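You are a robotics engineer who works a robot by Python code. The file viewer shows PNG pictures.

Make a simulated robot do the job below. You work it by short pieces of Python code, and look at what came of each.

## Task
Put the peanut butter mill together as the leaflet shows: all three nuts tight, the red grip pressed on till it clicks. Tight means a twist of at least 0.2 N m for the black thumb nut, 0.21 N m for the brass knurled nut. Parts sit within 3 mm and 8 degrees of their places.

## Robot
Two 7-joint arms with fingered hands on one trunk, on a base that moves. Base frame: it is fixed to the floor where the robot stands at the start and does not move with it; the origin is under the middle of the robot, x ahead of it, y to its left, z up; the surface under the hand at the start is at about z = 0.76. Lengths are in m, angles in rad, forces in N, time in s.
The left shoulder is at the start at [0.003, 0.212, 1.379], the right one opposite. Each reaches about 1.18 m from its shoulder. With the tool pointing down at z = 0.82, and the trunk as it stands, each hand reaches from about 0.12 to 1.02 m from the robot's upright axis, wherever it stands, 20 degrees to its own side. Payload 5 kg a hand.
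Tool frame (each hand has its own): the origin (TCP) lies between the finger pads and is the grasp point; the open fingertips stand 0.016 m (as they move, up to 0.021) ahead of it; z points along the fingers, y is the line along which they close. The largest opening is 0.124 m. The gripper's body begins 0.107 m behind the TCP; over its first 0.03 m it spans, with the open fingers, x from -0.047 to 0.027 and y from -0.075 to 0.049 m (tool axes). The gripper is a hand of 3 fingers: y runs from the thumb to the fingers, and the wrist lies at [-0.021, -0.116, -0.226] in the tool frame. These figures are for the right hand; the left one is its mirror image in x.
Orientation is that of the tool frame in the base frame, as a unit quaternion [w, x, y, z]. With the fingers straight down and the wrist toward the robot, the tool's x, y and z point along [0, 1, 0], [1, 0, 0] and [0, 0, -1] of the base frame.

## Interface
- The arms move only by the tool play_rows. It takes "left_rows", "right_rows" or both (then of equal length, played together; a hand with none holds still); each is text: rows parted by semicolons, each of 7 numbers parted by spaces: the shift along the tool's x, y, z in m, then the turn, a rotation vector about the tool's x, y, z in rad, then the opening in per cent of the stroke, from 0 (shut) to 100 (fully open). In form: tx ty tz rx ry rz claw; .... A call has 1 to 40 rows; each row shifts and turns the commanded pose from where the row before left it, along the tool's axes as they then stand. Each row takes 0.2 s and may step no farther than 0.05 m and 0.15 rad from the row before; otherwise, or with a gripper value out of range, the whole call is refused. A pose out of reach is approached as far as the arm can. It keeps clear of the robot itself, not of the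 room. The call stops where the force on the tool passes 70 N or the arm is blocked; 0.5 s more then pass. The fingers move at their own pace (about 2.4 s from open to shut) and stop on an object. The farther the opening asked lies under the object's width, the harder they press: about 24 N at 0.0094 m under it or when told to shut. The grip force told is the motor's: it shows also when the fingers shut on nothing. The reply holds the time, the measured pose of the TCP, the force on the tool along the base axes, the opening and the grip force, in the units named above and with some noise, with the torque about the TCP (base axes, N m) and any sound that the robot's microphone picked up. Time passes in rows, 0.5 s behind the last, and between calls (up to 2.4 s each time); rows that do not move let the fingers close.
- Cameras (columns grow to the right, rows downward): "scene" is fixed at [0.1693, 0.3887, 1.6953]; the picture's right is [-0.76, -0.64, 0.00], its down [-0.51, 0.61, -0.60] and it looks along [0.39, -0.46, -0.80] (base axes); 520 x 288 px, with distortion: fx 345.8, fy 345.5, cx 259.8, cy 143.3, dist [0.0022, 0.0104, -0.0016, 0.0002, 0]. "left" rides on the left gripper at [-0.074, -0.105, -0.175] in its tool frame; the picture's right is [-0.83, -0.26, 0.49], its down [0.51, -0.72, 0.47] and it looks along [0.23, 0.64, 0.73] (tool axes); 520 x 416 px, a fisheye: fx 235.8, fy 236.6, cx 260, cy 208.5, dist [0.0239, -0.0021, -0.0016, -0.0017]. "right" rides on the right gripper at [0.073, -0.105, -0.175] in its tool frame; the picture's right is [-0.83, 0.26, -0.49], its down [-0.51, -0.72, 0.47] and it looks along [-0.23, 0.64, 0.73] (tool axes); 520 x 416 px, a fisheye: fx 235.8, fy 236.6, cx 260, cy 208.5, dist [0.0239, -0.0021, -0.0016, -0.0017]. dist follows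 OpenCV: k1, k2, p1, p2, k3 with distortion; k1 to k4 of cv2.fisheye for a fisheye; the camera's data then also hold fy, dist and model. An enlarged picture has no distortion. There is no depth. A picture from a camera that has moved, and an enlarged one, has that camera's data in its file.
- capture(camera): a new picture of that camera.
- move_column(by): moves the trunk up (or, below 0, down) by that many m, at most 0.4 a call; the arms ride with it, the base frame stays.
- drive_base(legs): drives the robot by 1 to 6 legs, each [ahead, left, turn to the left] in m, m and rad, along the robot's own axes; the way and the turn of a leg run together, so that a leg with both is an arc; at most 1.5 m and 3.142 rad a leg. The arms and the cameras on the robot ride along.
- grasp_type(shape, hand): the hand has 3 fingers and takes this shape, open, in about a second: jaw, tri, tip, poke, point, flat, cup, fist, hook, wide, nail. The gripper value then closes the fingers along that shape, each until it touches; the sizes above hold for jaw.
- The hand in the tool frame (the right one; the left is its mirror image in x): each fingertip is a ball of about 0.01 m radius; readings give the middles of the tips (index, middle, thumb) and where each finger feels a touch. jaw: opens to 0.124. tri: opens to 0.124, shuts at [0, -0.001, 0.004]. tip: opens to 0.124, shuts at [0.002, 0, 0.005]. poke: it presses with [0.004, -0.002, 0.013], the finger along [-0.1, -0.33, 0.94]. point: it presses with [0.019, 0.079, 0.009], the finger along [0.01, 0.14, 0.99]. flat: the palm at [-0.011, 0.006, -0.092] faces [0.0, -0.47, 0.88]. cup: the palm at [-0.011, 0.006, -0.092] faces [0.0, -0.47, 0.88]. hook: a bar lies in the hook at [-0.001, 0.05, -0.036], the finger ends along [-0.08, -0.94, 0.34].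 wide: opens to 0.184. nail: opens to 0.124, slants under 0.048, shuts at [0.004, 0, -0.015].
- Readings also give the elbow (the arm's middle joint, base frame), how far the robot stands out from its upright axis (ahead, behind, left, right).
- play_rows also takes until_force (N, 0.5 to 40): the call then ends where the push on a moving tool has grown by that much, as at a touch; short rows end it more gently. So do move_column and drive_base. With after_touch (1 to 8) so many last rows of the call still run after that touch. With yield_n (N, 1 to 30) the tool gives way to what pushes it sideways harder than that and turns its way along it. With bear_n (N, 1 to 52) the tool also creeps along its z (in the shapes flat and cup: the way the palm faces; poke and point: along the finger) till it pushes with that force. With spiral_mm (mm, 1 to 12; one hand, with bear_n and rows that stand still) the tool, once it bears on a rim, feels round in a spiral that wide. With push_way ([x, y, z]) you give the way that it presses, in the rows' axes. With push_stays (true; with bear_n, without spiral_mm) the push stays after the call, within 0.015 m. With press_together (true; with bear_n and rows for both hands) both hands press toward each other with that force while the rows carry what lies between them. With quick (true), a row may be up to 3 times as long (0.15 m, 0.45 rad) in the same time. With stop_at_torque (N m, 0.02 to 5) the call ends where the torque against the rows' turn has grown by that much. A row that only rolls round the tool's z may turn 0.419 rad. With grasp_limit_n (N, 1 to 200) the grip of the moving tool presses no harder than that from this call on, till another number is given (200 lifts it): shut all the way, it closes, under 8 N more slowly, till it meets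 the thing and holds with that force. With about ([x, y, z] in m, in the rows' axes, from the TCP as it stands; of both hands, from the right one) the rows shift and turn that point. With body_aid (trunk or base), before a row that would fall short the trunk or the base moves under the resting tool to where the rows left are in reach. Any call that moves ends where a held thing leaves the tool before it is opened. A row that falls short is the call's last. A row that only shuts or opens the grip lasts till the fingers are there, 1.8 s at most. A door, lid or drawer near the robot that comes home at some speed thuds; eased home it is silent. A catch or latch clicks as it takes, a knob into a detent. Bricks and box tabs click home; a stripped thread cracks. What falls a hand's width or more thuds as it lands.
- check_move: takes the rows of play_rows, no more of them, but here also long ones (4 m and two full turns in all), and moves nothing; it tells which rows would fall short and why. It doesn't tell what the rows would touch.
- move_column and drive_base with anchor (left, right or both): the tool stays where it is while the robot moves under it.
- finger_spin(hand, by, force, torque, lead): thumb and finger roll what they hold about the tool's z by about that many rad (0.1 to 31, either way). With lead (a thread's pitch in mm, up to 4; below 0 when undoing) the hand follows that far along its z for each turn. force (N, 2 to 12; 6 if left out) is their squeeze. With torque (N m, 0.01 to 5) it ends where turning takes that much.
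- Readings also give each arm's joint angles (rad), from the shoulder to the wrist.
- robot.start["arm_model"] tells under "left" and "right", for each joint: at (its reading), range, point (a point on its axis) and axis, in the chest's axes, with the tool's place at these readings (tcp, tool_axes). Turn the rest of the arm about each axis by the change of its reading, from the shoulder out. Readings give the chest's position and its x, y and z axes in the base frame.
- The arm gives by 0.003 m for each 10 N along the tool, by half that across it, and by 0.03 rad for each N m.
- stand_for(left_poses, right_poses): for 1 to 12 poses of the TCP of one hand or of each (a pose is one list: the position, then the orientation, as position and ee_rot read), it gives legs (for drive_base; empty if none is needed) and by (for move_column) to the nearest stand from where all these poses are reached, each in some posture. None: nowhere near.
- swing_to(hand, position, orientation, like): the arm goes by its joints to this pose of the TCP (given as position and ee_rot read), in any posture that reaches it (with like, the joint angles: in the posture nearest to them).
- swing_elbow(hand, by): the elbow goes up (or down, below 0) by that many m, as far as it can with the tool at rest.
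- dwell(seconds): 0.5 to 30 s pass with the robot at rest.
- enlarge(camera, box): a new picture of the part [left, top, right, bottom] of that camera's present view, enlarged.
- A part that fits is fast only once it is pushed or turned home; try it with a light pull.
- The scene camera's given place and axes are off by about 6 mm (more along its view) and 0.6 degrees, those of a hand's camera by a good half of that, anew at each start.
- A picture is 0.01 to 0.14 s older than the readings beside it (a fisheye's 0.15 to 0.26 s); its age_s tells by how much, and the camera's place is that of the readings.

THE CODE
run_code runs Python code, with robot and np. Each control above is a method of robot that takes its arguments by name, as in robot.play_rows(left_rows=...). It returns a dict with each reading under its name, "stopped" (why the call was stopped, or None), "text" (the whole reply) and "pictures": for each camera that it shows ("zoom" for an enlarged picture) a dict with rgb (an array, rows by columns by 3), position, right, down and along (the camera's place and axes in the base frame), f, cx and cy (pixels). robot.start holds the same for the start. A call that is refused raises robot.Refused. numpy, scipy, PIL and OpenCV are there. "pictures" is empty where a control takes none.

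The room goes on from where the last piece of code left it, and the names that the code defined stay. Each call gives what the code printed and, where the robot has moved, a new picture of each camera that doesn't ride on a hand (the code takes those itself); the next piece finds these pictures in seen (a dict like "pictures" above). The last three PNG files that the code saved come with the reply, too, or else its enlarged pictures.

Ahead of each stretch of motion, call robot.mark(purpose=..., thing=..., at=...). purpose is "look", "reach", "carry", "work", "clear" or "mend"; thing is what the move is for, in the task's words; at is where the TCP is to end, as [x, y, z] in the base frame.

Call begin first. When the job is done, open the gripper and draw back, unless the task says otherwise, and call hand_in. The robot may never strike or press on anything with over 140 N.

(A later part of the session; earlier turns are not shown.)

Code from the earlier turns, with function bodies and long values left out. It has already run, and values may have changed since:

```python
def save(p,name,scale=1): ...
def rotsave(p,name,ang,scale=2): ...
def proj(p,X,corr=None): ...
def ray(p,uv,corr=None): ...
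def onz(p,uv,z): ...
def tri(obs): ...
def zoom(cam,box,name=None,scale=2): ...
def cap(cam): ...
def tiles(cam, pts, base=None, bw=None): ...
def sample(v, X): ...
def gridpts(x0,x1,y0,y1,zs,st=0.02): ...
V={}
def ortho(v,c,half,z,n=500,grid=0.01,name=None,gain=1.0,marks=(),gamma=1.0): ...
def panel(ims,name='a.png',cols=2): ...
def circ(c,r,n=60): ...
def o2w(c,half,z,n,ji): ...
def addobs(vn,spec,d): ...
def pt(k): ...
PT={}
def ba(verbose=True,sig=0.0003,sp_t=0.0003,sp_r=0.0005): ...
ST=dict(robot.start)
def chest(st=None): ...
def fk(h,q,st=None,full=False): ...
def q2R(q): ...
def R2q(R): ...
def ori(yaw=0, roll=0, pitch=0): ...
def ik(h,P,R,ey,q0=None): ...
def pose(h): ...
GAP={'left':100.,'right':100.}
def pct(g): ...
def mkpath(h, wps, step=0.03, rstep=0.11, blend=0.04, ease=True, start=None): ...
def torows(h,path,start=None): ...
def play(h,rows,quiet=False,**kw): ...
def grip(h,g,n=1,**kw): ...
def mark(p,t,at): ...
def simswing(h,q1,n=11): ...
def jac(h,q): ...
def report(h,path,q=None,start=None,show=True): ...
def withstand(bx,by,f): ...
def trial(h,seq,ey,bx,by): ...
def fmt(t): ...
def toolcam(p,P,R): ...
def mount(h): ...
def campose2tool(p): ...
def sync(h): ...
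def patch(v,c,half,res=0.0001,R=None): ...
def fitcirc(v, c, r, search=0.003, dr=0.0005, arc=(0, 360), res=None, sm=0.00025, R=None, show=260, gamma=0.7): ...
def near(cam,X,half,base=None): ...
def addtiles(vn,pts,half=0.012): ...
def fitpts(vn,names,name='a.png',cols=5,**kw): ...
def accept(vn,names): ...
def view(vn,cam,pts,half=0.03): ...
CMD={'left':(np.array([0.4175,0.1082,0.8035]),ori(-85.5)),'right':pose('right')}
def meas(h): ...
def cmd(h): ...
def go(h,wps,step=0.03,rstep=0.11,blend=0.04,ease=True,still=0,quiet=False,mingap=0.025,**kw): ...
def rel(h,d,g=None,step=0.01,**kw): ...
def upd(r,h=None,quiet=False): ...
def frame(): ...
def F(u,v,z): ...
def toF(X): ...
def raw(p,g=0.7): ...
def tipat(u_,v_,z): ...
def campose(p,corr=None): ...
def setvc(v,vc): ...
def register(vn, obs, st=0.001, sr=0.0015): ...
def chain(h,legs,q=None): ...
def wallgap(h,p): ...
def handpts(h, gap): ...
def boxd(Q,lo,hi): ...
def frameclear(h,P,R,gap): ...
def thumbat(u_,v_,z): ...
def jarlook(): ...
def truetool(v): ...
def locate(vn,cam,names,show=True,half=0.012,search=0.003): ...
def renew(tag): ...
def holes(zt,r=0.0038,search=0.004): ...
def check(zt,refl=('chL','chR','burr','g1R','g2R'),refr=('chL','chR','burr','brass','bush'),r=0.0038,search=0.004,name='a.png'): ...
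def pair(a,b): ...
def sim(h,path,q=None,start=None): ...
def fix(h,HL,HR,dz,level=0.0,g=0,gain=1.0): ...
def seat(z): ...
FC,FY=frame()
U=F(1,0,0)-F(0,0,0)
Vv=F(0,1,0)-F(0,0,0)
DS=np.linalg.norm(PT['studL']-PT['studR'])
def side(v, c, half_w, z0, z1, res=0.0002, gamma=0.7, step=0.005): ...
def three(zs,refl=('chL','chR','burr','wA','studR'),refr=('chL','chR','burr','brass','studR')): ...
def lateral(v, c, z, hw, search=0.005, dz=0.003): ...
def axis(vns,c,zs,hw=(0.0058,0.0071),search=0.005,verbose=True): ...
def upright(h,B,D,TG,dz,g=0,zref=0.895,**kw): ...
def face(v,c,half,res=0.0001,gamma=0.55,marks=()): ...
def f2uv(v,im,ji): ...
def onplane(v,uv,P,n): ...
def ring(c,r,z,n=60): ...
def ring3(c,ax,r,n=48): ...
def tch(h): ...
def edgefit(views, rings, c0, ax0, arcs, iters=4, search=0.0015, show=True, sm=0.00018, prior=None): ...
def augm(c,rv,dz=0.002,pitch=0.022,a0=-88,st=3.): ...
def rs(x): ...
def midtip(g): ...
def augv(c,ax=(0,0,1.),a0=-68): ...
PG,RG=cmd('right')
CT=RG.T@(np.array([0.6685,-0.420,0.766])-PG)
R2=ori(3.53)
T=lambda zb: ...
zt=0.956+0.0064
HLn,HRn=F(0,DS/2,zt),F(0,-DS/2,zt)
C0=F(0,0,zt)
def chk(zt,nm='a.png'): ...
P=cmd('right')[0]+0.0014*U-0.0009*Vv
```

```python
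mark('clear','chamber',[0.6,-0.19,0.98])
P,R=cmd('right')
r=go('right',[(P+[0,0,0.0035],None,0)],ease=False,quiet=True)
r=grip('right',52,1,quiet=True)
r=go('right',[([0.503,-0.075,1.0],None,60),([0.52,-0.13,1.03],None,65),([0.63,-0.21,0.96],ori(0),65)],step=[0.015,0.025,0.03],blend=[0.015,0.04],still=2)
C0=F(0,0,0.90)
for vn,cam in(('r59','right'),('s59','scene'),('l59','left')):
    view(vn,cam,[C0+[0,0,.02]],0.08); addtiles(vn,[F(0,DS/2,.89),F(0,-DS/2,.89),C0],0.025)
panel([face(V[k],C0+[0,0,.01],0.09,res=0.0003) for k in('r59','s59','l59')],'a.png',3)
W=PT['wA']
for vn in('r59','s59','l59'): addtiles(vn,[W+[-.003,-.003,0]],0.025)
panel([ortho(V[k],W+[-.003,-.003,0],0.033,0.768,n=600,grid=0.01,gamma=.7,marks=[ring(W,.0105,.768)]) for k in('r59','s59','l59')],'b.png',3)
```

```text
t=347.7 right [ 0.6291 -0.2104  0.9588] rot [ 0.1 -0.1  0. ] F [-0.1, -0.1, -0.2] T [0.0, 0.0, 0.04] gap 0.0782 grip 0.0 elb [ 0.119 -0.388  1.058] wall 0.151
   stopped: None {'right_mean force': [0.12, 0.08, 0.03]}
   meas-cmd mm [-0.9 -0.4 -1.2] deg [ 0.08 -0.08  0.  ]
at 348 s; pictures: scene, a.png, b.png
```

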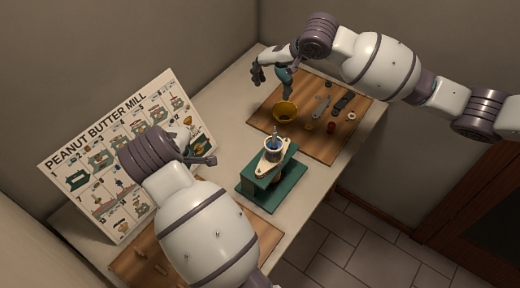

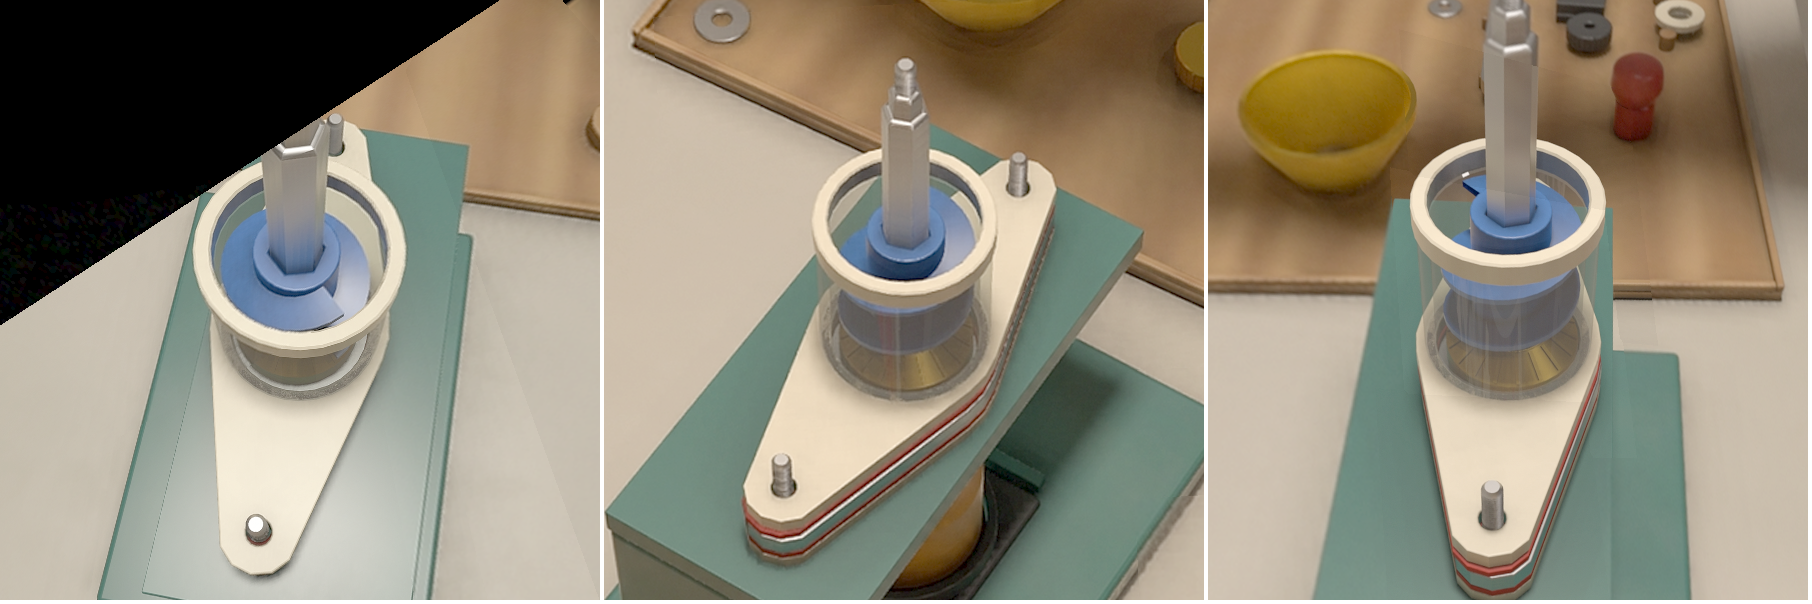

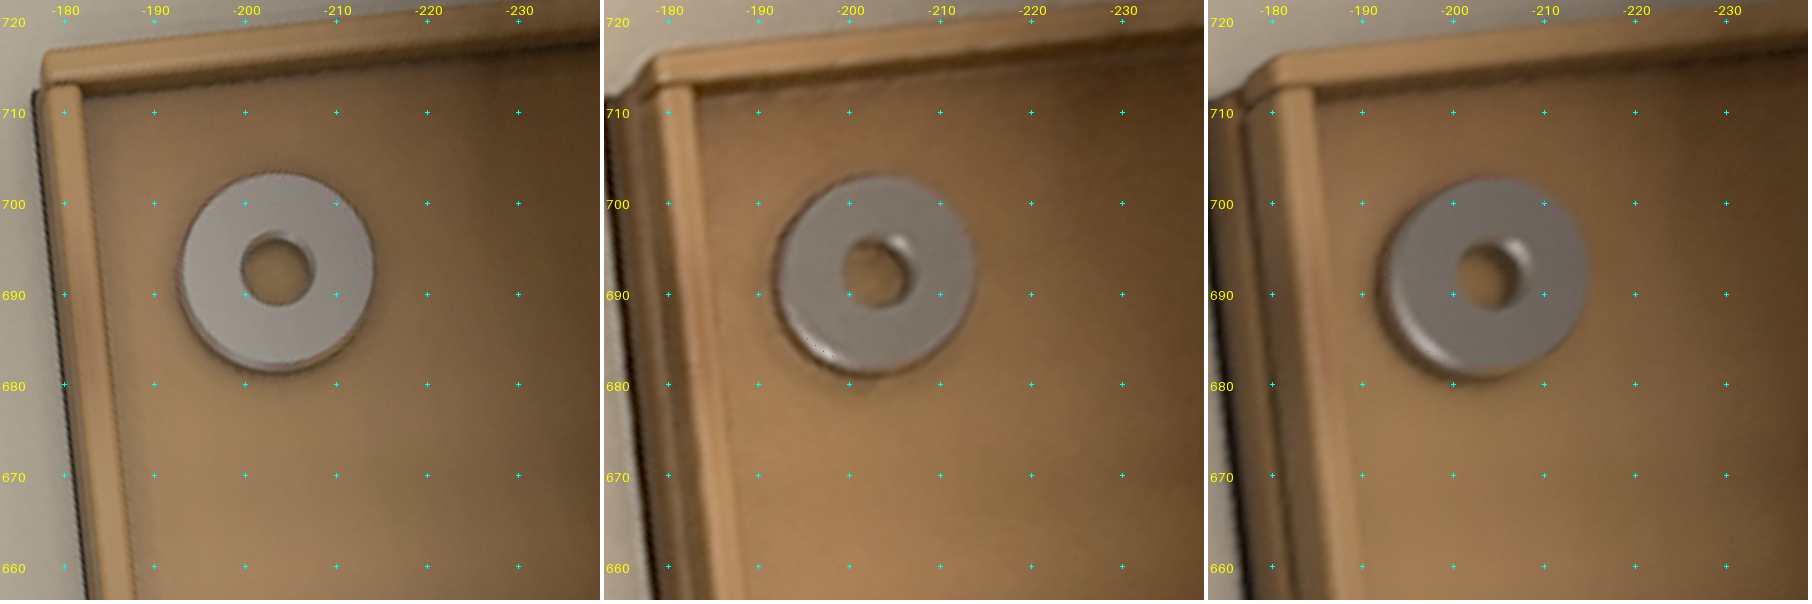

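```python
W=PT['wA']=np.array([0.6925,-0.2032,0.768]); RA=ori(-28); WT=np.array([0.003,0.0002,0]); PA=W-RA@WT
mark('reach','washer',[PA[0],PA[1],0.762])
r=robot.grasp_type(shape='nail',hand='right'); upd(r,'right',True); GAP['right']=100
r=go('right',[([PA[0]-.003,PA[1],0.87],RA,16),([PA[0],PA[1],0.81],RA,16),([PA[0],PA[1],0.775],RA,16)],step=[0.013,0.014,0.01],blend=0.03,still=3)
def wlook(W,rad=0.0105,z=0.768,half=0.035,views=(('r60','right'),('s60','scene'),('l60','left'))):
    Pm,Rm=meas('right'); TW=Pm+np.array(ST['right_fingertips'])@Rm.T; ims=[]
    for vn,cam in views:
        view(vn,cam,[W],half); addtiles(vn,[W],0.016)
        ims.append(face(V[vn],W+[0,0,.005],half,res=half/300,marks=[ring(W,rad,z),TW[0],TW[2]]))
    print('in tool (read)',(Rm.T@(W-Pm)*1000).round(1),'(cmd)',(cmd('right')[1].T@(W-cmd('right')[0])*1000).round(1),ST['right_fingertips']); panel(ims,'a.png',3)
wlook(W)
```

```text
t=353.0 right [ 0.6893 -0.2062  0.7755] rot [ -0.2  -0.2 -28. ] F [0.0, 0.1, 0.6] T [-0.01, 0.0, -0.01] gap 0.0204 grip 0.0 elb [ 0.152 -0.277  1.057] wall 0.262
   stopped: None {'right_mean force': [-0.1, -0.03, 0.22]}
   meas-cmd mm [-1.6 -0.4  0.5] deg [-0.29 -0.18  0.01]
in tool (read) [4.2 1.4 7.5] (cmd) [3.  0.2 7. ] [[0.0045, 0.0199, -0.0147], [-0.0133, -0.004, -0.056], [0.0023, -0.0211, -0.0174]]
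at 353 s; pictures: scene, a.png
```

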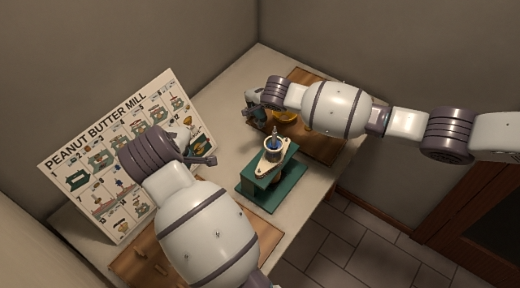

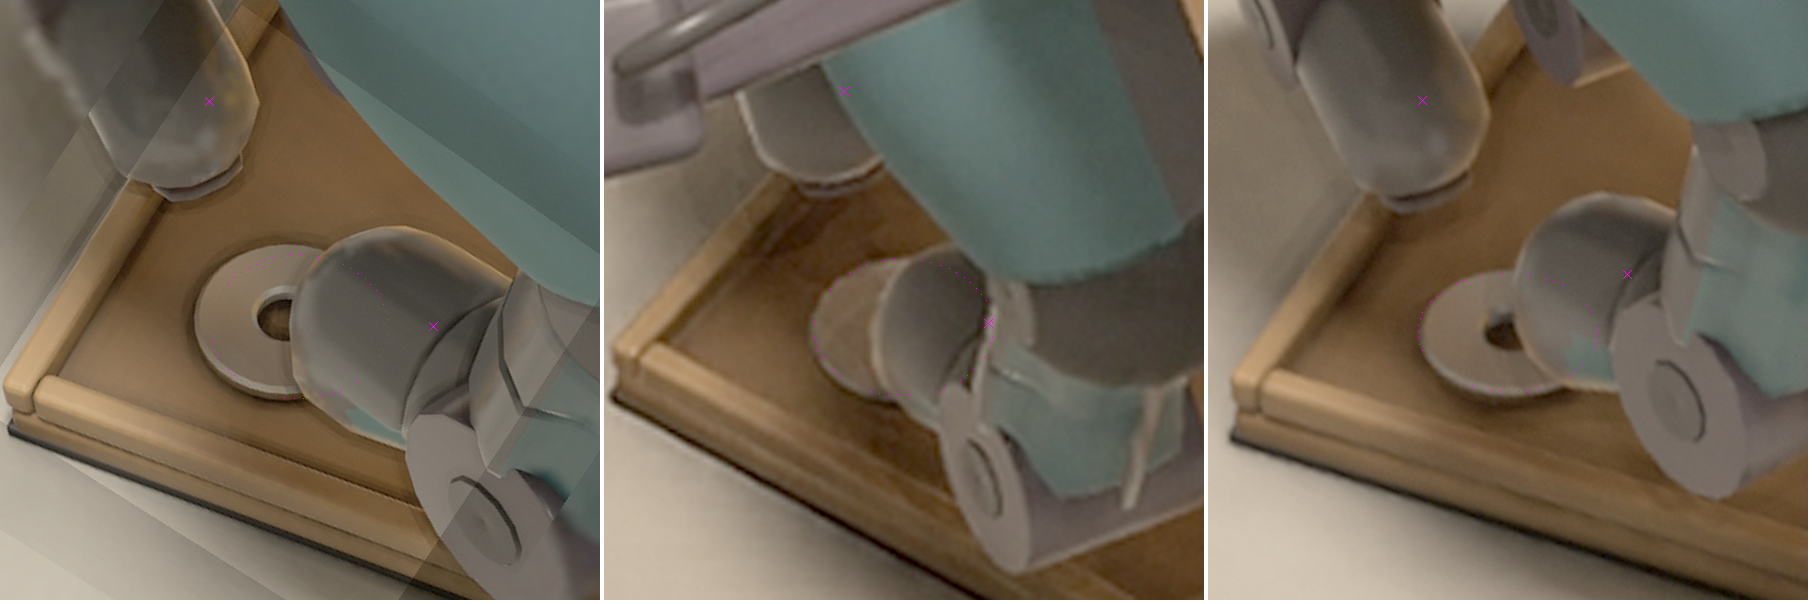

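```python
P=cmd('right')[0]+RA@np.array([0.0008,0.0005,0])
r=go('right',[([P[0],P[1],0.770],None,None),([P[0],P[1],0.757],None,None)],step=0.002,blend=0,ease=False,until_force=2.5); tch('right')
wlook(W)
```

```text
t=354.9 right [ 0.6913 -0.2059  0.7654] rot [ -0.2  -0.2 -28. ] F [0.5, -0.8, 1.6] T [0.0, -0.06, -0.01] gap 0.0201 grip 0.1 elb [ 0.156 -0.274  1.053] wall 0.265
   stopped: stopped in row 7 (right hand): the force on the tool changed by as much as was asked; the commanded pose now lies on the row's line, as far along as the tool got {'right_touch': [[0.009, 0.0214, -0.0046], None, None]}
   meas-cmd mm [-0.4 -0.6  0. ] deg [-0.29 -0.18  0.01]
tips [[0.0051, 0.0204, -0.0142], [-0.0133, -0.004, -0.056], [0.0023, -0.0211, -0.0174]] rel [[3.9, 1.0, 9.6], None, None]
in tool (read) [ 2.9 -0.2 -2.6] (cmd) [ 2.2 -0.3 -2.6] [[0.0051, 0.0204, -0.0142], [-0.0133, -0.004, -0.056], [0.0023, -0.0211, -0.0174]]
at 355 s; pictures: scene, a.png
```

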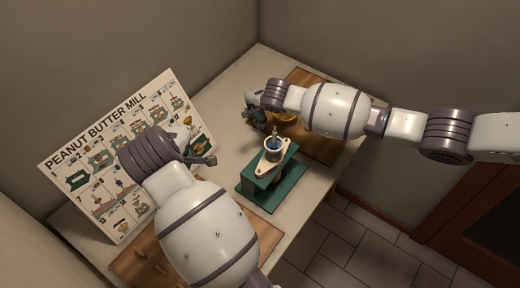

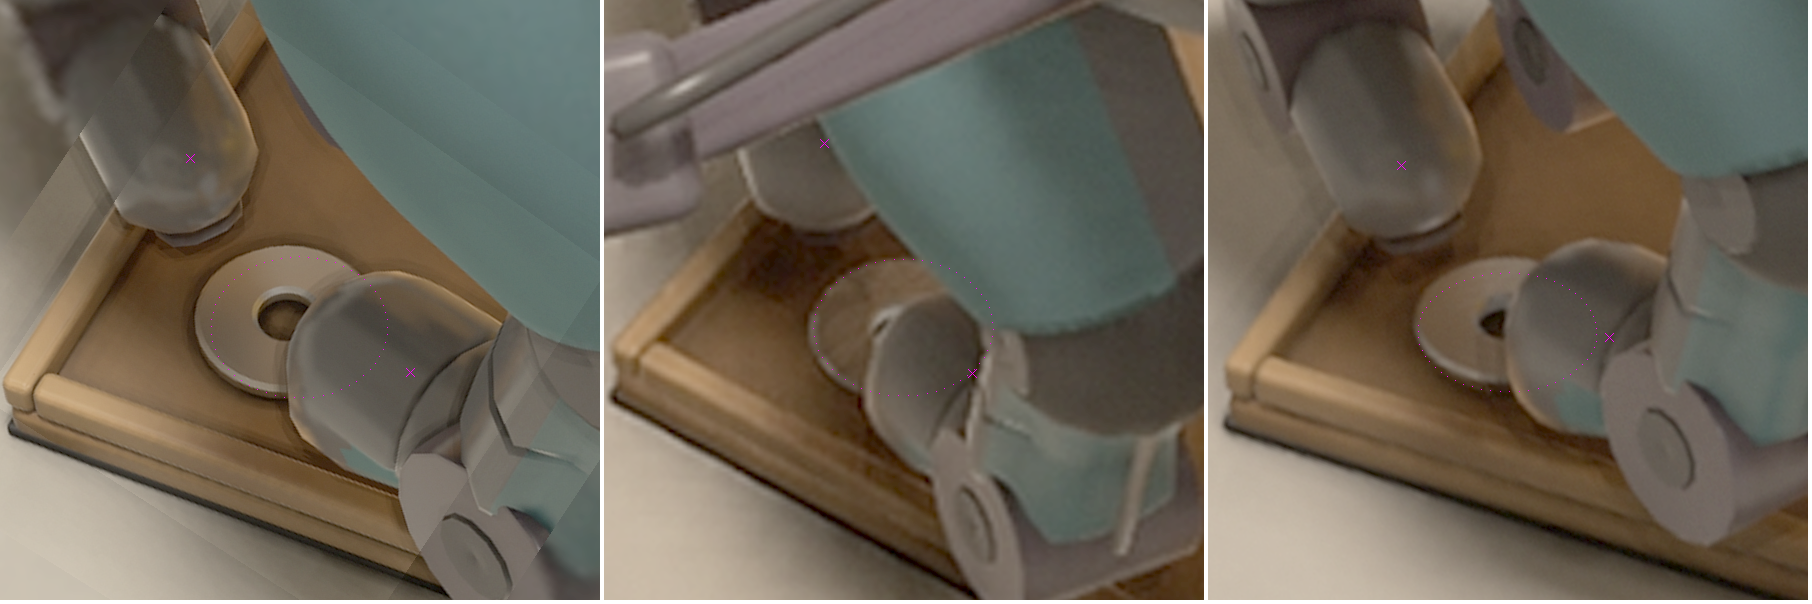

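```python
r=play('right',['-0.0028 -0.001 0 0 0 0 16']*2+['0 0 0 0 0 0 16']*4,bear_n=3.5); tch('right')
CMD['right']=(meas('right')[0],RA); wlook(W)
```

```text
t=356.6 right [ 0.6861 -0.2086  0.7629] rot [ -0.4  -0.4 -27.9] F [-0.1, -0.3, 3.8] T [-0.04, -0.12, -0.02] gap 0.0209 grip 0.0 elb [ 0.147 -0.275  1.052] wall 0.264
   stopped: None {'right_mean force': [-0.06, 0.2, 1.47], 'right_touch': [[0.0064, 0.0273, -0.0079], None, None]}
tips [[0.0051, 0.0196, -0.0152], [-0.0133, -0.004, -0.056], [0.0023, -0.0211, -0.0174]] rel [[1.3, 7.7, 7.3], None, None]
in tool (read) [ 7.7  3.2 -5.1] (cmd) [ 7.8  3.1 -5.1] [[0.0051, 0.0196, -0.0152], [-0.0133, -0.004, -0.056], [0.0023, -0.0211, -0.0174]]
at 357 s; pictures: scene, a.png
```

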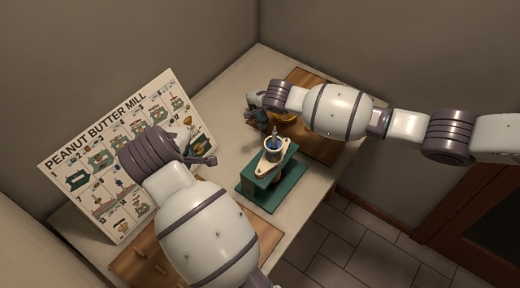

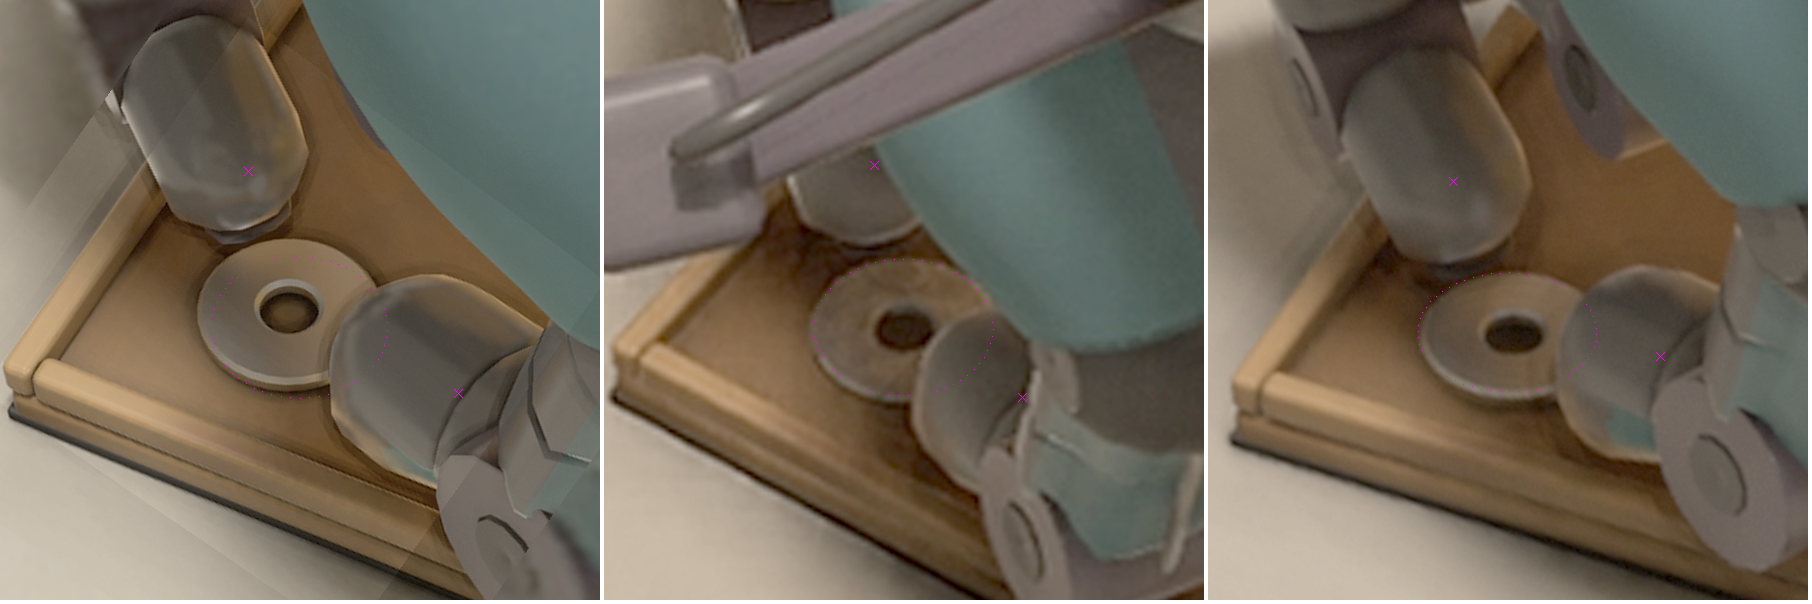

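```python
r=play('right',['0 0 0 0 0 0 0']*3,bear_n=3.5,grasp_limit_n=5); tch('right')
CMD['right']=(meas('right')[0],RA); wlook(W)
```

```text
t=358.2 right [ 0.6864 -0.21    0.762 ] rot [ -0.3  -0.2 -28. ] F [0.0, -0.3, 0.1] T [0.02, 0.01, -0.02] gap 0.0058 grip 5.0 elb [ 0.147 -0.275  1.052] wall 0.264
   stopped: stopped in row 3 (right hand): the held thing left the tool; the commanded pose is now the measured one {'right_mean force': [0.57, -0.36, 1.99], 'right_touch': [[0.0008, 0.0323, -0.0167], None, None]}
tips [[0.0057, 0.0106, -0.0165], [-0.0127, -0.0053, -0.0668], [0.0031, -0.0128, -0.0172]] rel [[-4.9, 21.7, -0.2], None, None]
in tool (read) [ 8.8  2.2 -6. ] (cmd) [ 8.9  2.2 -6. ] [[0.0057, 0.0106, -0.0165], [-0.0127, -0.0053, -0.0668], [0.0031, -0.0128, -0.0172]]
at 358 s; pictures: scene, a.png
```

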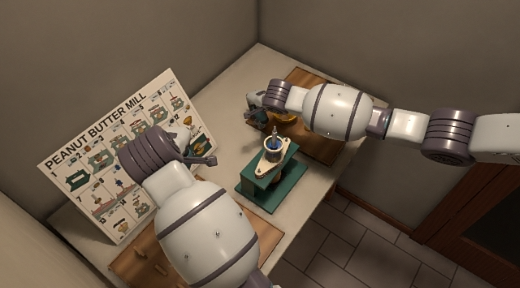

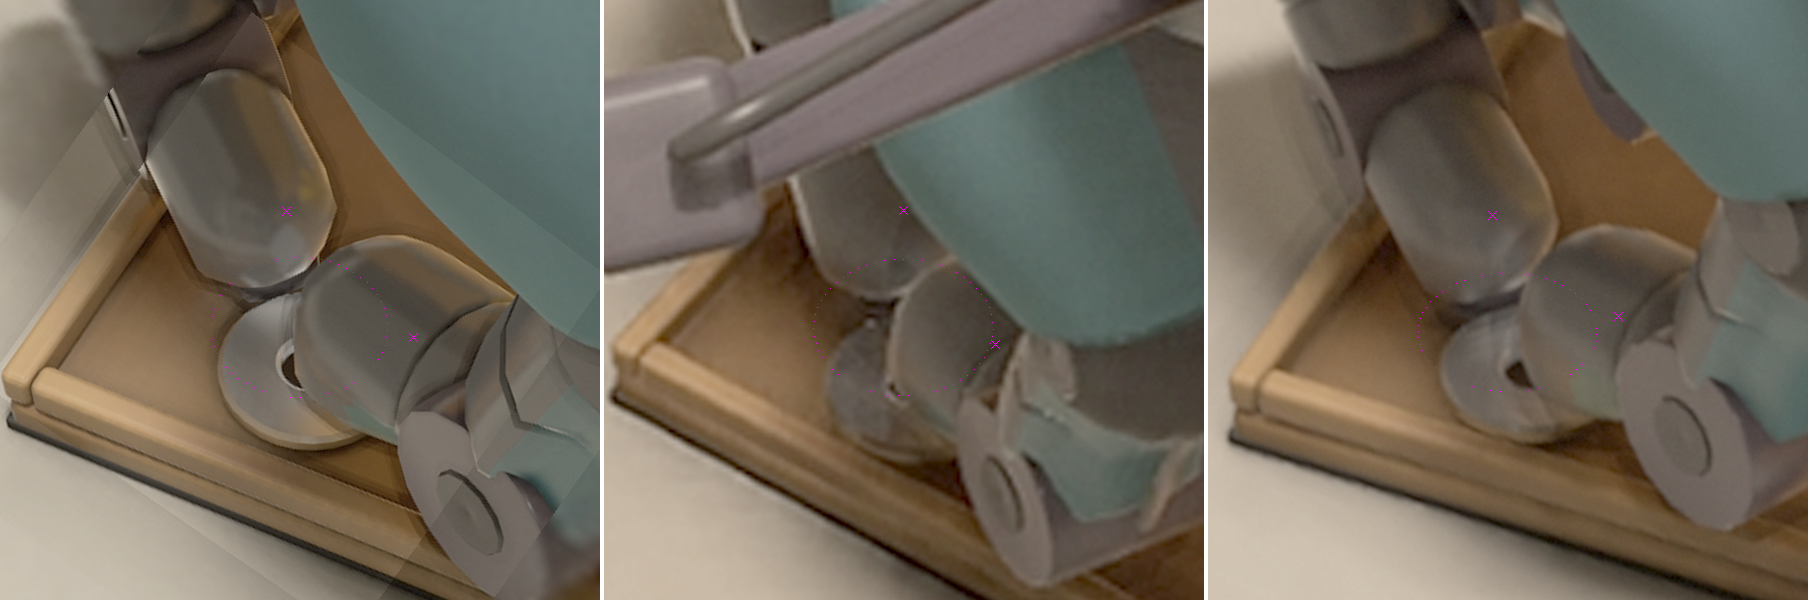

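```python
mark('mend','washer',[0.686,-0.203,0.762]); GAP['right']=5
RA=ori(3,5,-1.5); W0=np.array([0.6862,-0.1975,0.768]); WT=np.array([0.0045,0.0005,-0.0045]); PA=W0-RA@WT
P=cmd('right')[0]
r=go('right',[(P+[0,0,0.008],None,8),([PA[0],PA[1],0.776],RA,15)],step=0.005,blend=0.002,ease=False,still=2)
wlook(W0); ims=[]
for vn in('r60','s60','l60'):
    cc,r_,o=fitcirc(V[vn],W0,0.0105,search=0.003,dr=0.0002,show=400,arc=(20,160)); ims.append(o); print(vn,cc)
panel(ims,'b.png',3)
```

```text
t=360.2 right [ 0.6855 -0.2022  0.776 ] rot [ 4.8 -1.7  3.1] F [-0.3, 1.1, 0.3] T [-0.02, -0.01, -0.03] gap 0.0181 grip 0.1 elb [ 0.133 -0.335  1.05 ] wall 0.205
   stopped: None {'right_mean force': [0.08, 0.91, -0.24]}
   meas-cmd mm [-0.5 -0.6  0. ] deg [-0.25 -0.35  0.13]
in tool (read) [4.  0.7 8.4] (cmd) [3.4 0.2 8.3] [[0.0048, 0.02, -0.014], [-0.013, -0.0045, -0.056], [0.0034, -0.0196, -0.0164]]
r60 [ 0.6865 -0.1973  0.768 ]
s60 [ 0.6843 -0.1975  0.768 ]
l60 [ 0.6838 -0.1973  0.768 ]
at 360 s; pictures: scene, a.png, b.png
```

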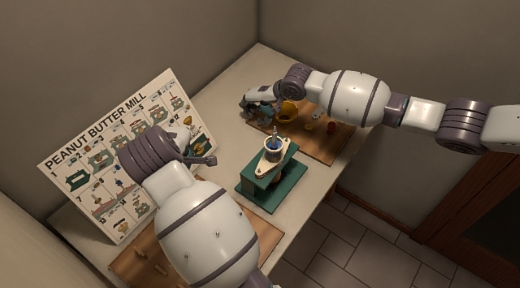

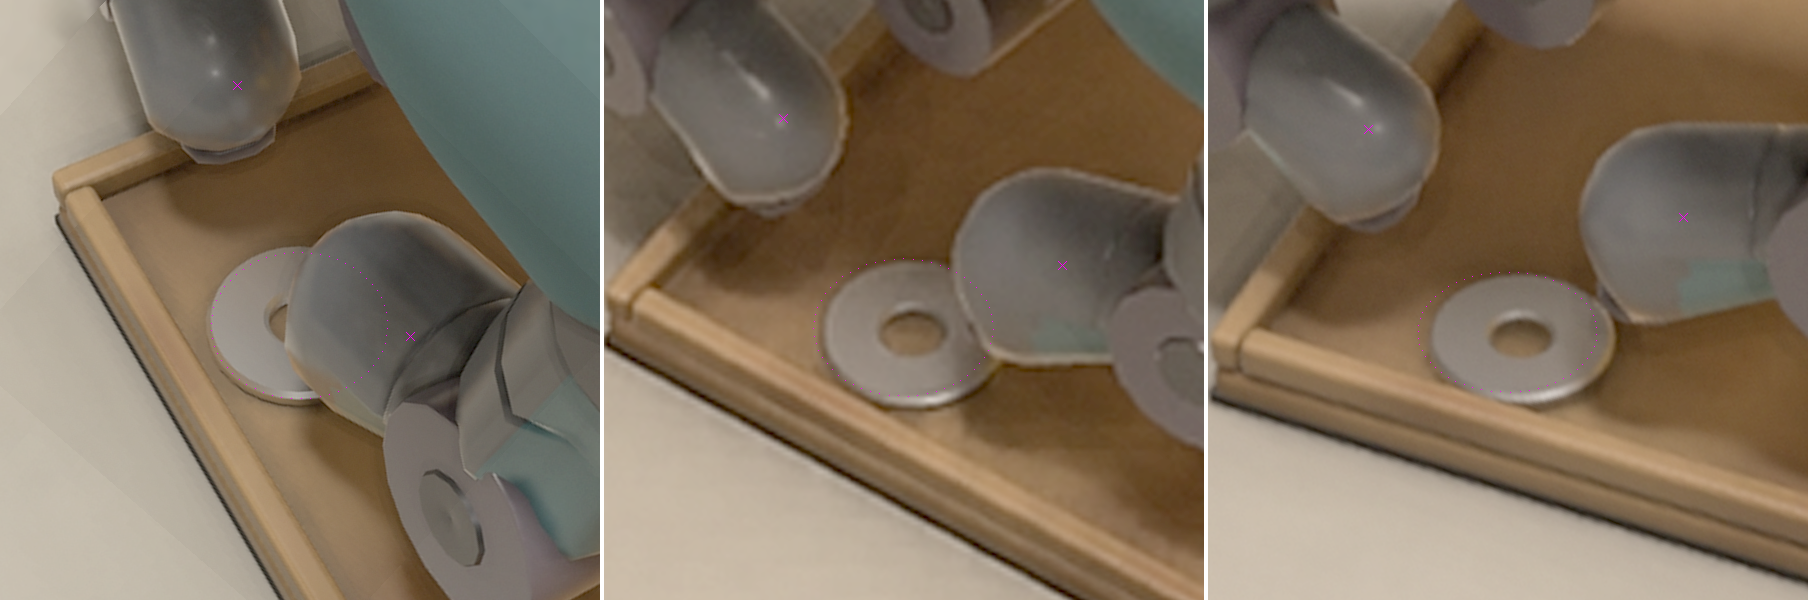

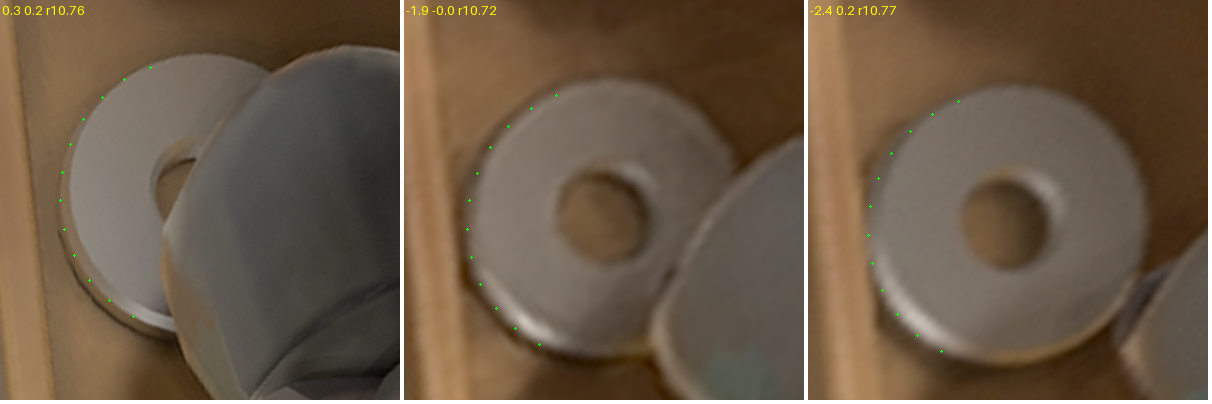

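```python
W=np.array([0.6848,-0.198,0.768]); P=cmd('right')[0]+[-0.0005,0,0]
r=go('right',[([P[0],P[1],0.768],None,None),([P[0],P[1],0.758],None,None)],step=0.002,blend=0,ease=False,until_force=2.5); tch('right')
wlook(W)
```

```text
t=362.8 right [ 0.6846 -0.2011  0.7625] rot [ 4.8 -1.7  2.9] F [0.2, 1.1, 1.8] T [0.04, -0.06, 0.01] gap 0.0188 grip 0.1 elb [ 0.134 -0.332  1.049] wall 0.209
   stopped: stopped in row 10 (right hand): the force on the tool changed by as much as was asked; the commanded pose now lies on the row's line, as far along as the tool got {'right_touch': [[0.0038, 0.0274, -0.0064], None, None]}
   meas-cmd mm [-0.9  0.5  0. ] deg [-0.24 -0.34 -0.03]
tips [[0.0048, 0.0194, -0.0138], [-0.013, -0.0045, -0.056], [0.0034, -0.0196, -0.0164]] rel [[-1.0, 8.0, 7.4], None, None]
in tool (read) [ 3.5  0.5 -5.2] (cmd) [ 4.1 -0.4 -5.2] [[0.0048, 0.0194, -0.0138], [-0.013, -0.0045, -0.056], [0.0034, -0.0196, -0.0164]]
at 363 s; pictures: scene, a.png
```

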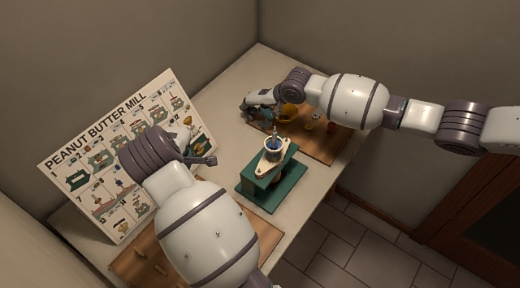

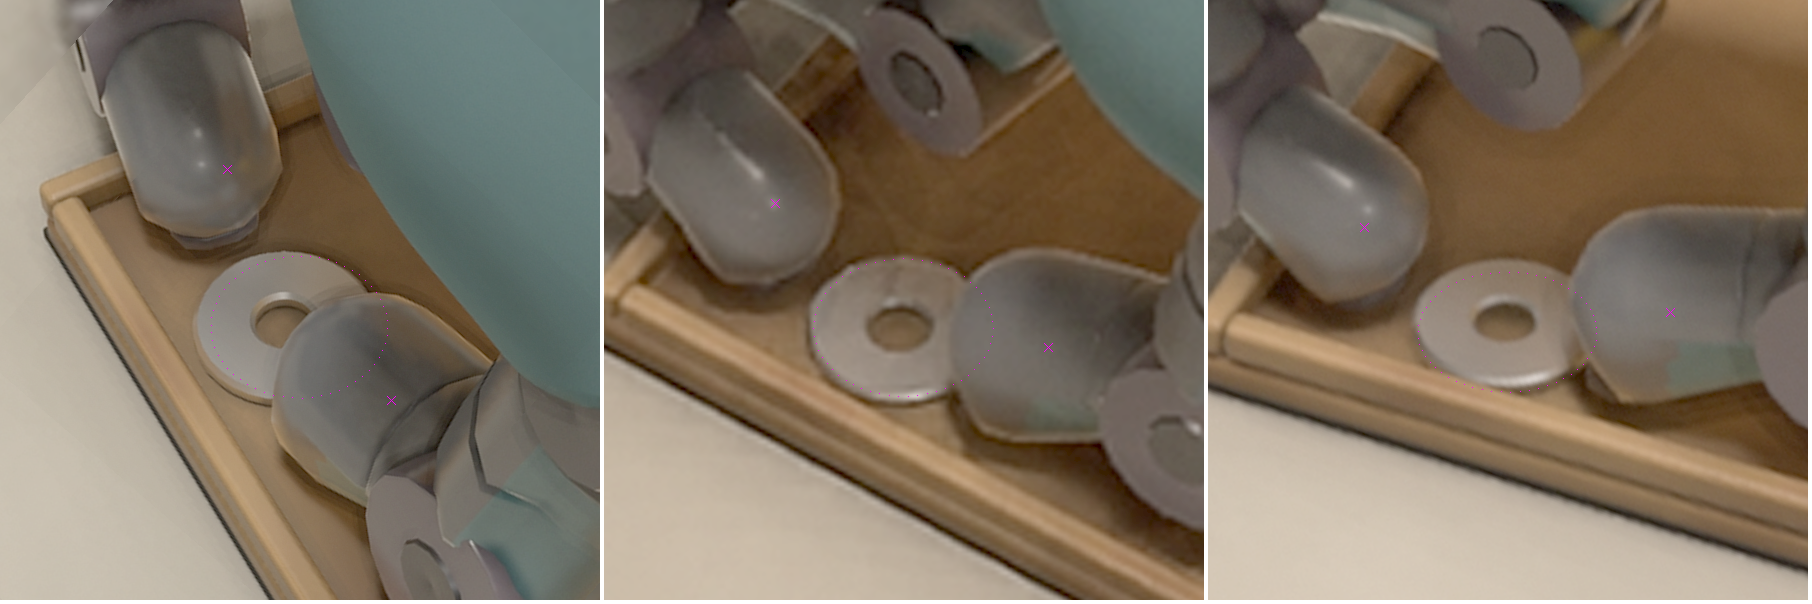

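```python
r=play('right',['0 -0.0016 0 0 0 0 15']*2+['0 0 0 0 0 0 15']*4,bear_n=5); tch('right')
CMD['right']=(meas('right')[0],RA); wlook(W)
```

```text
t=364.5 right [ 0.6822 -0.2003  0.7622] rot [ 4.7 -1.9  2.9] F [2.0, -0.5, 3.7] T [0.03, -0.14, 0.0] gap 0.0189 grip 0.1 elb [ 0.133 -0.33   1.045] wall 0.210
   stopped: None {'right_mean force': [0.81, -0.29, 4.04], 'right_touch': [[0.0038, 0.0298, -0.0084], None, None]}
tips [[0.0048, 0.0194, -0.0138], [-0.013, -0.0045, -0.056], [0.0034, -0.0196, -0.0164]] rel [[-1.0, 10.4, 5.4], None, None]
in tool (read) [ 2.6  2.9 -5.5] (cmd) [ 2.7  2.9 -5.5] [[0.0048, 0.0194, -0.0138], [-0.013, -0.0045, -0.056], [0.0034, -0.0196, -0.0164]]
at 365 s; pictures: scene, a.png
```

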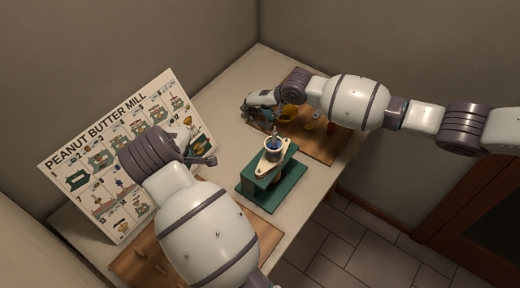

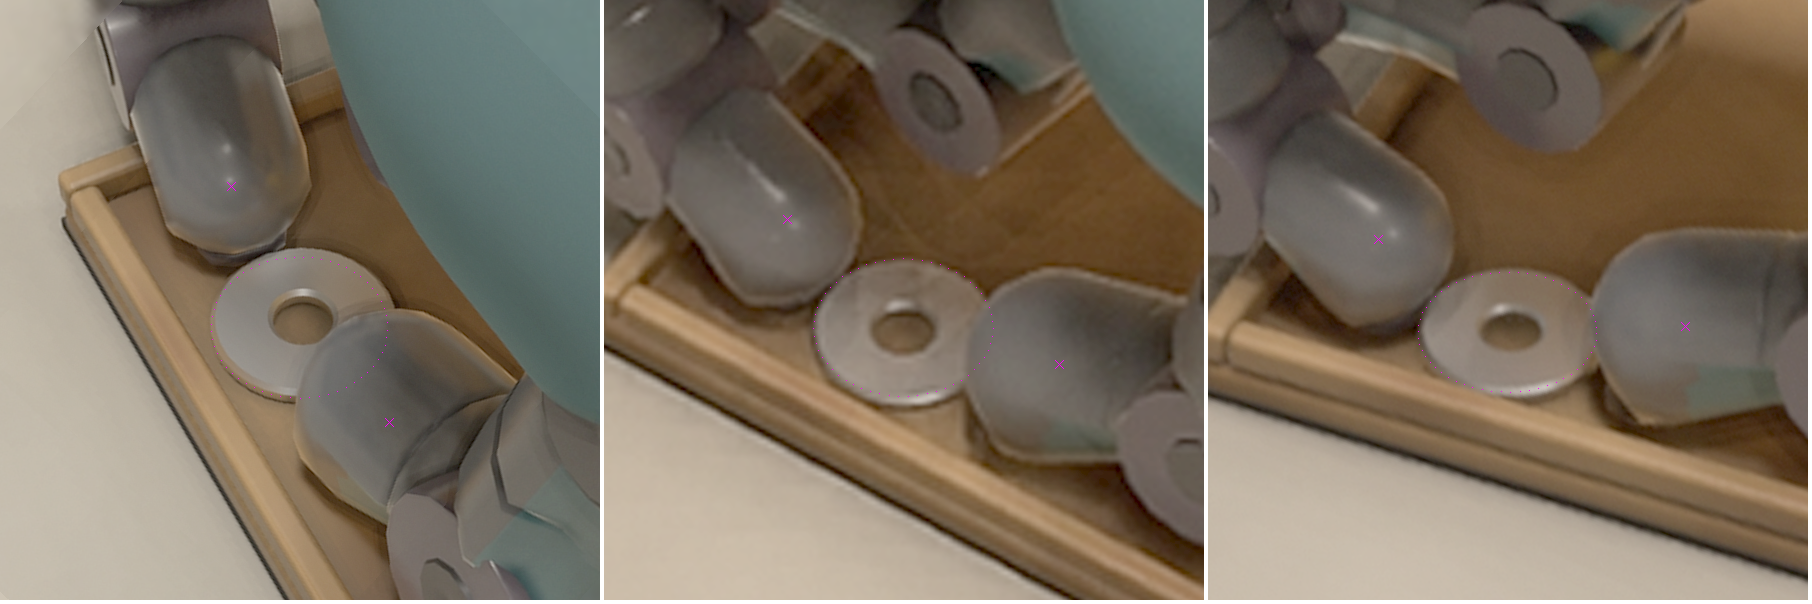

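```python
print(cmd('right')[0],meas('right')[0],GAP['right'],ST['t'])
r=play('right',['0 -0.002 0 0 0 0 15']*2+['0 0 0 0 0 0 15']*4,bear_n=5); tch('right')
CMD['right']=(meas('right')[0],RA); wlook(W)
```

```text
[ 0.6822 -0.2003  0.7622] [ 0.6822 -0.2003  0.7622] 15.0 364.5
t=366.2 right [ 0.6791 -0.2016  0.7594] rot [ 4.9 -1.9  2.9] F [0.6, -0.4, 3.8] T [-0.01, -0.02, 0.0] gap 0.019 grip 0.1 elb [ 0.125 -0.333  1.047] wall 0.207
   stopped: None {'right_mean force': [0.78, 0.48, 4.57], 'right_touch': [[0.0037, 0.0342, -0.0091], None, [-0.0004, -0.0158, -0.0059]]}
tips [[0.0045, 0.0193, -0.0152], [-0.013, -0.0045, -0.056], [0.0034, -0.0196, -0.0164]] rel [[-0.8, 14.9, 6.1], None, [-3.8, 3.8, 10.5]]
in tool (read) [ 4.   6.2 -8.1] (cmd) [ 4.   6.1 -8.1] [[0.0045, 0.0193, -0.0152], [-0.013, -0.0045, -0.056], [0.0034, -0.0196, -0.0164]]
at 366 s; pictures: scene, a.png
```

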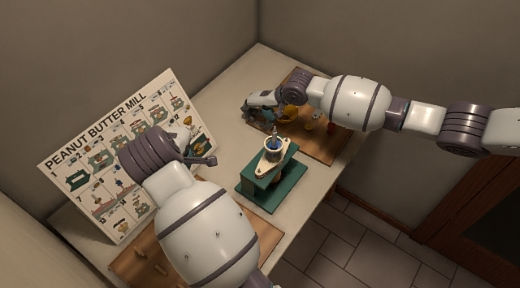

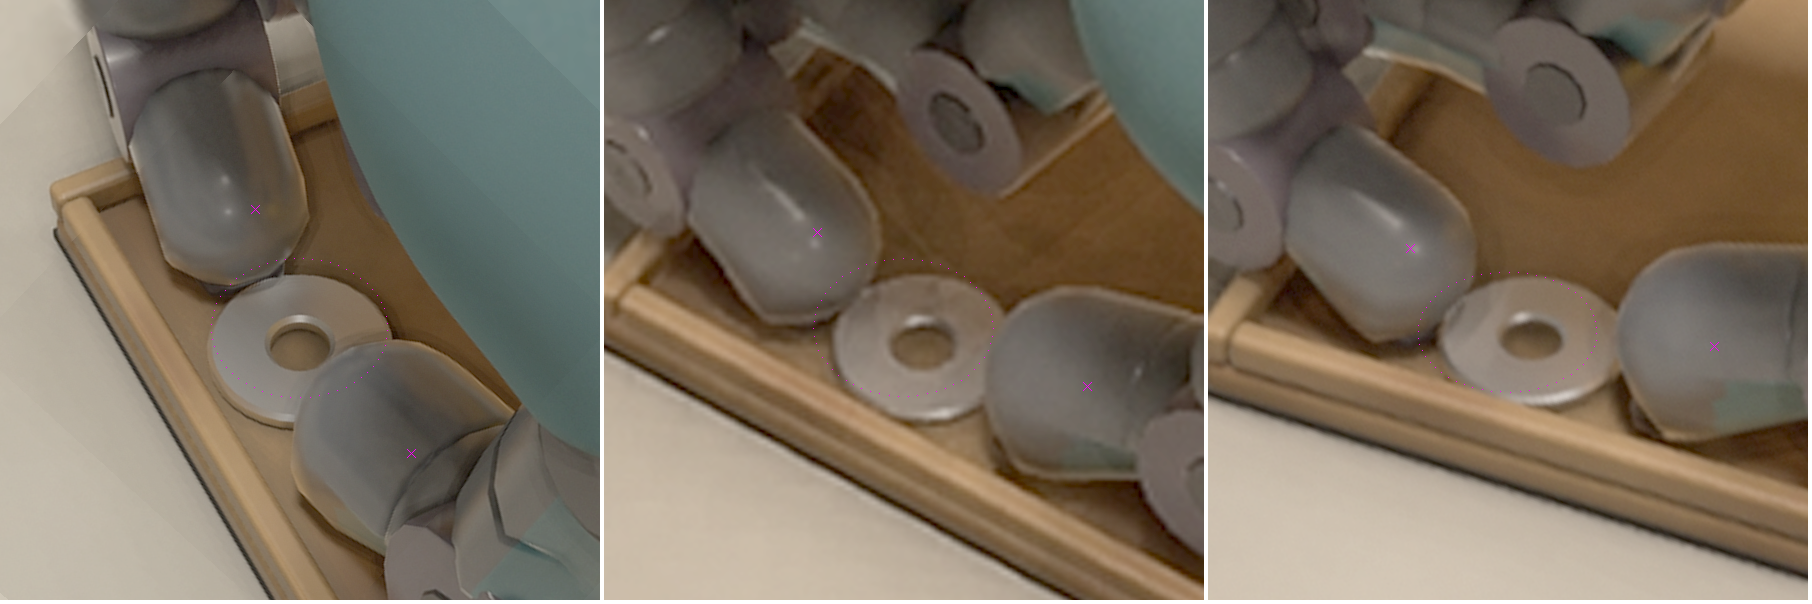

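```python
r=play('right',['0 0 0 0 0 0 0']*3,bear_n=4,grasp_limit_n=5); tch('right')
CMD['right']=(meas('right')[0],RA); W=np.array([0.679,-0.198,0.768]); wlook(W,half=0.025)
```

```text
t=367.3 right [ 0.6789 -0.2017  0.7596] rot [ 4.9 -1.9  3.1] F [1.1, 0.1, 2.2] T [-0.01, -0.09, -0.01] gap 0.0151 grip 5.0 elb [ 0.125 -0.333  1.047] wall 0.207
   stopped: None {'right_mean force': [1.1, -0.06, 4.57], 'right_touch': [[0.0022, 0.0367, -0.0106], None, [0.003, -0.0115, -0.0068]]}
tips [[0.0058, 0.0167, -0.0138], [-0.0134, -0.0047, -0.0617], [0.0019, -0.0179, -0.017]] rel [[-3.6, 20.0, 3.2], None, [1.1, 6.4, 10.2]]
in tool (read) [ 4.4  0.6 -8. ] (cmd) [ 4.4  0.5 -8. ] [[0.0058, 0.0167, -0.0138], [-0.0134, -0.0047, -0.0617], [0.0019, -0.0179, -0.017]]
at 367 s; pictures: scene, a.png
```

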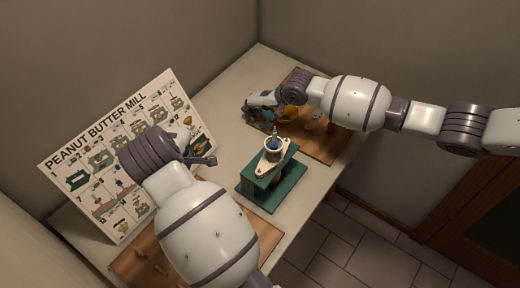

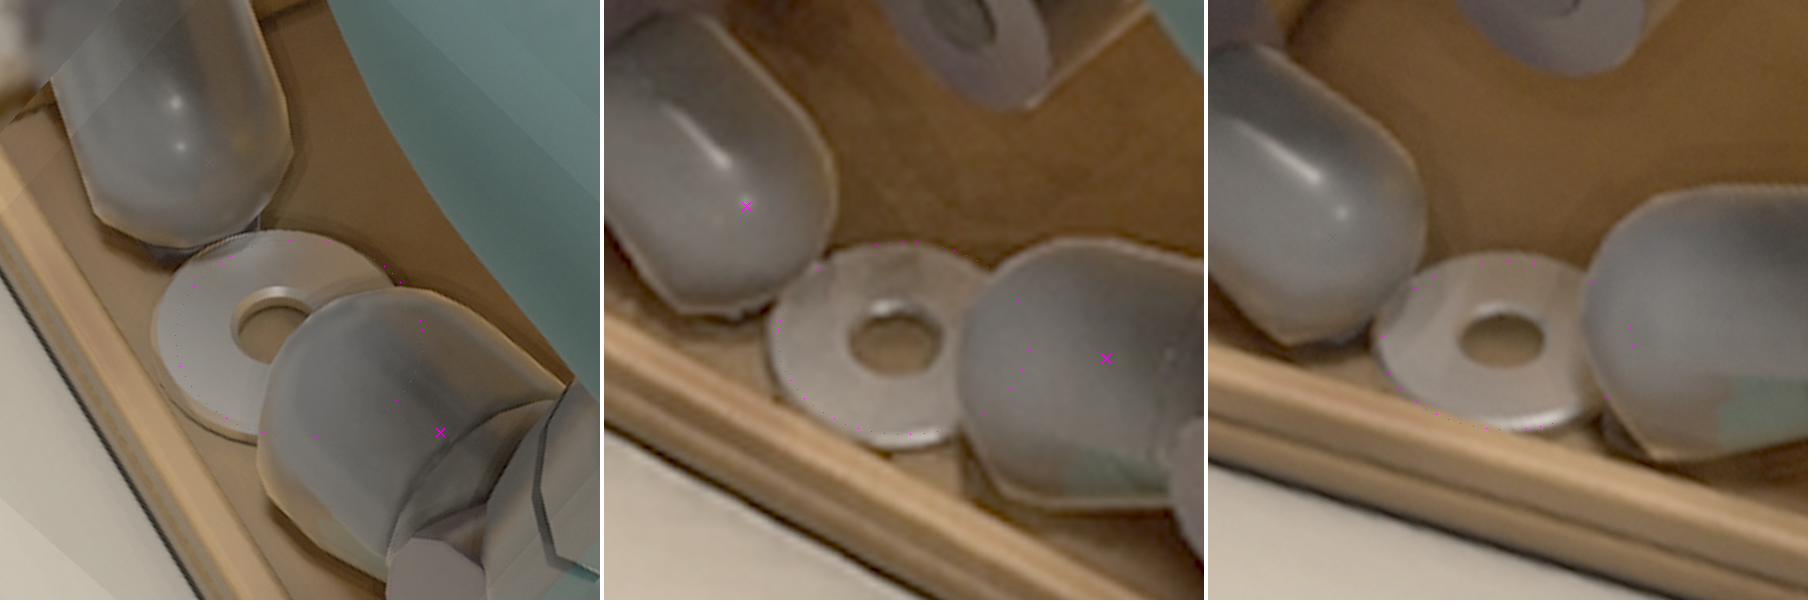

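```python
mark('carry','washer',[0.4963,0.0079,0.89])
P,R=cmd('right'); CMD['right']=(P-[0,0,0.0008],R)
r=go('right',[(P+[0,0,0.012],None,0)],step=0.004,ease=False,still=2); tch('right')
W1=W+[0,0,0.012]; wlook(W1,z=W1[2],half=0.025)
```

```text
t=369.0 right [ 0.6788 -0.2014  0.7717] rot [ 4.8 -1.7  3. ] F [0.4, 0.0, -0.7] T [-0.01, 0.0, -0.04] gap 0.0137 grip 3.3 elb [ 0.128 -0.334  1.045] wall 0.206
   stopped: None {'right_mean force': [0.0, 0.05, 0.45], 'right_touch': [[0.0033, 0.0108, -0.0048], None, [0.003, -0.0106, -0.0057]]}
   meas-cmd mm [-0.1  0.3  0.1] deg [-0.25 -0.34  0.05]
tips [[0.0058, 0.0167, -0.0138], [-0.0138, -0.0034, -0.0661], [0.0028, -0.0184, -0.0162]] rel [[-2.5, -5.9, 9.0], None, [0.2, 7.8, 10.5]]
in tool (read) [ 4.1  0.6 -8. ] (cmd) [ 4.4  0.5 -8. ] [[0.0058, 0.0167, -0.0138], [-0.0138, -0.0034, -0.0661], [0.0028, -0.0184, -0.0162]]
at 369 s; pictures: scene, a.png
```

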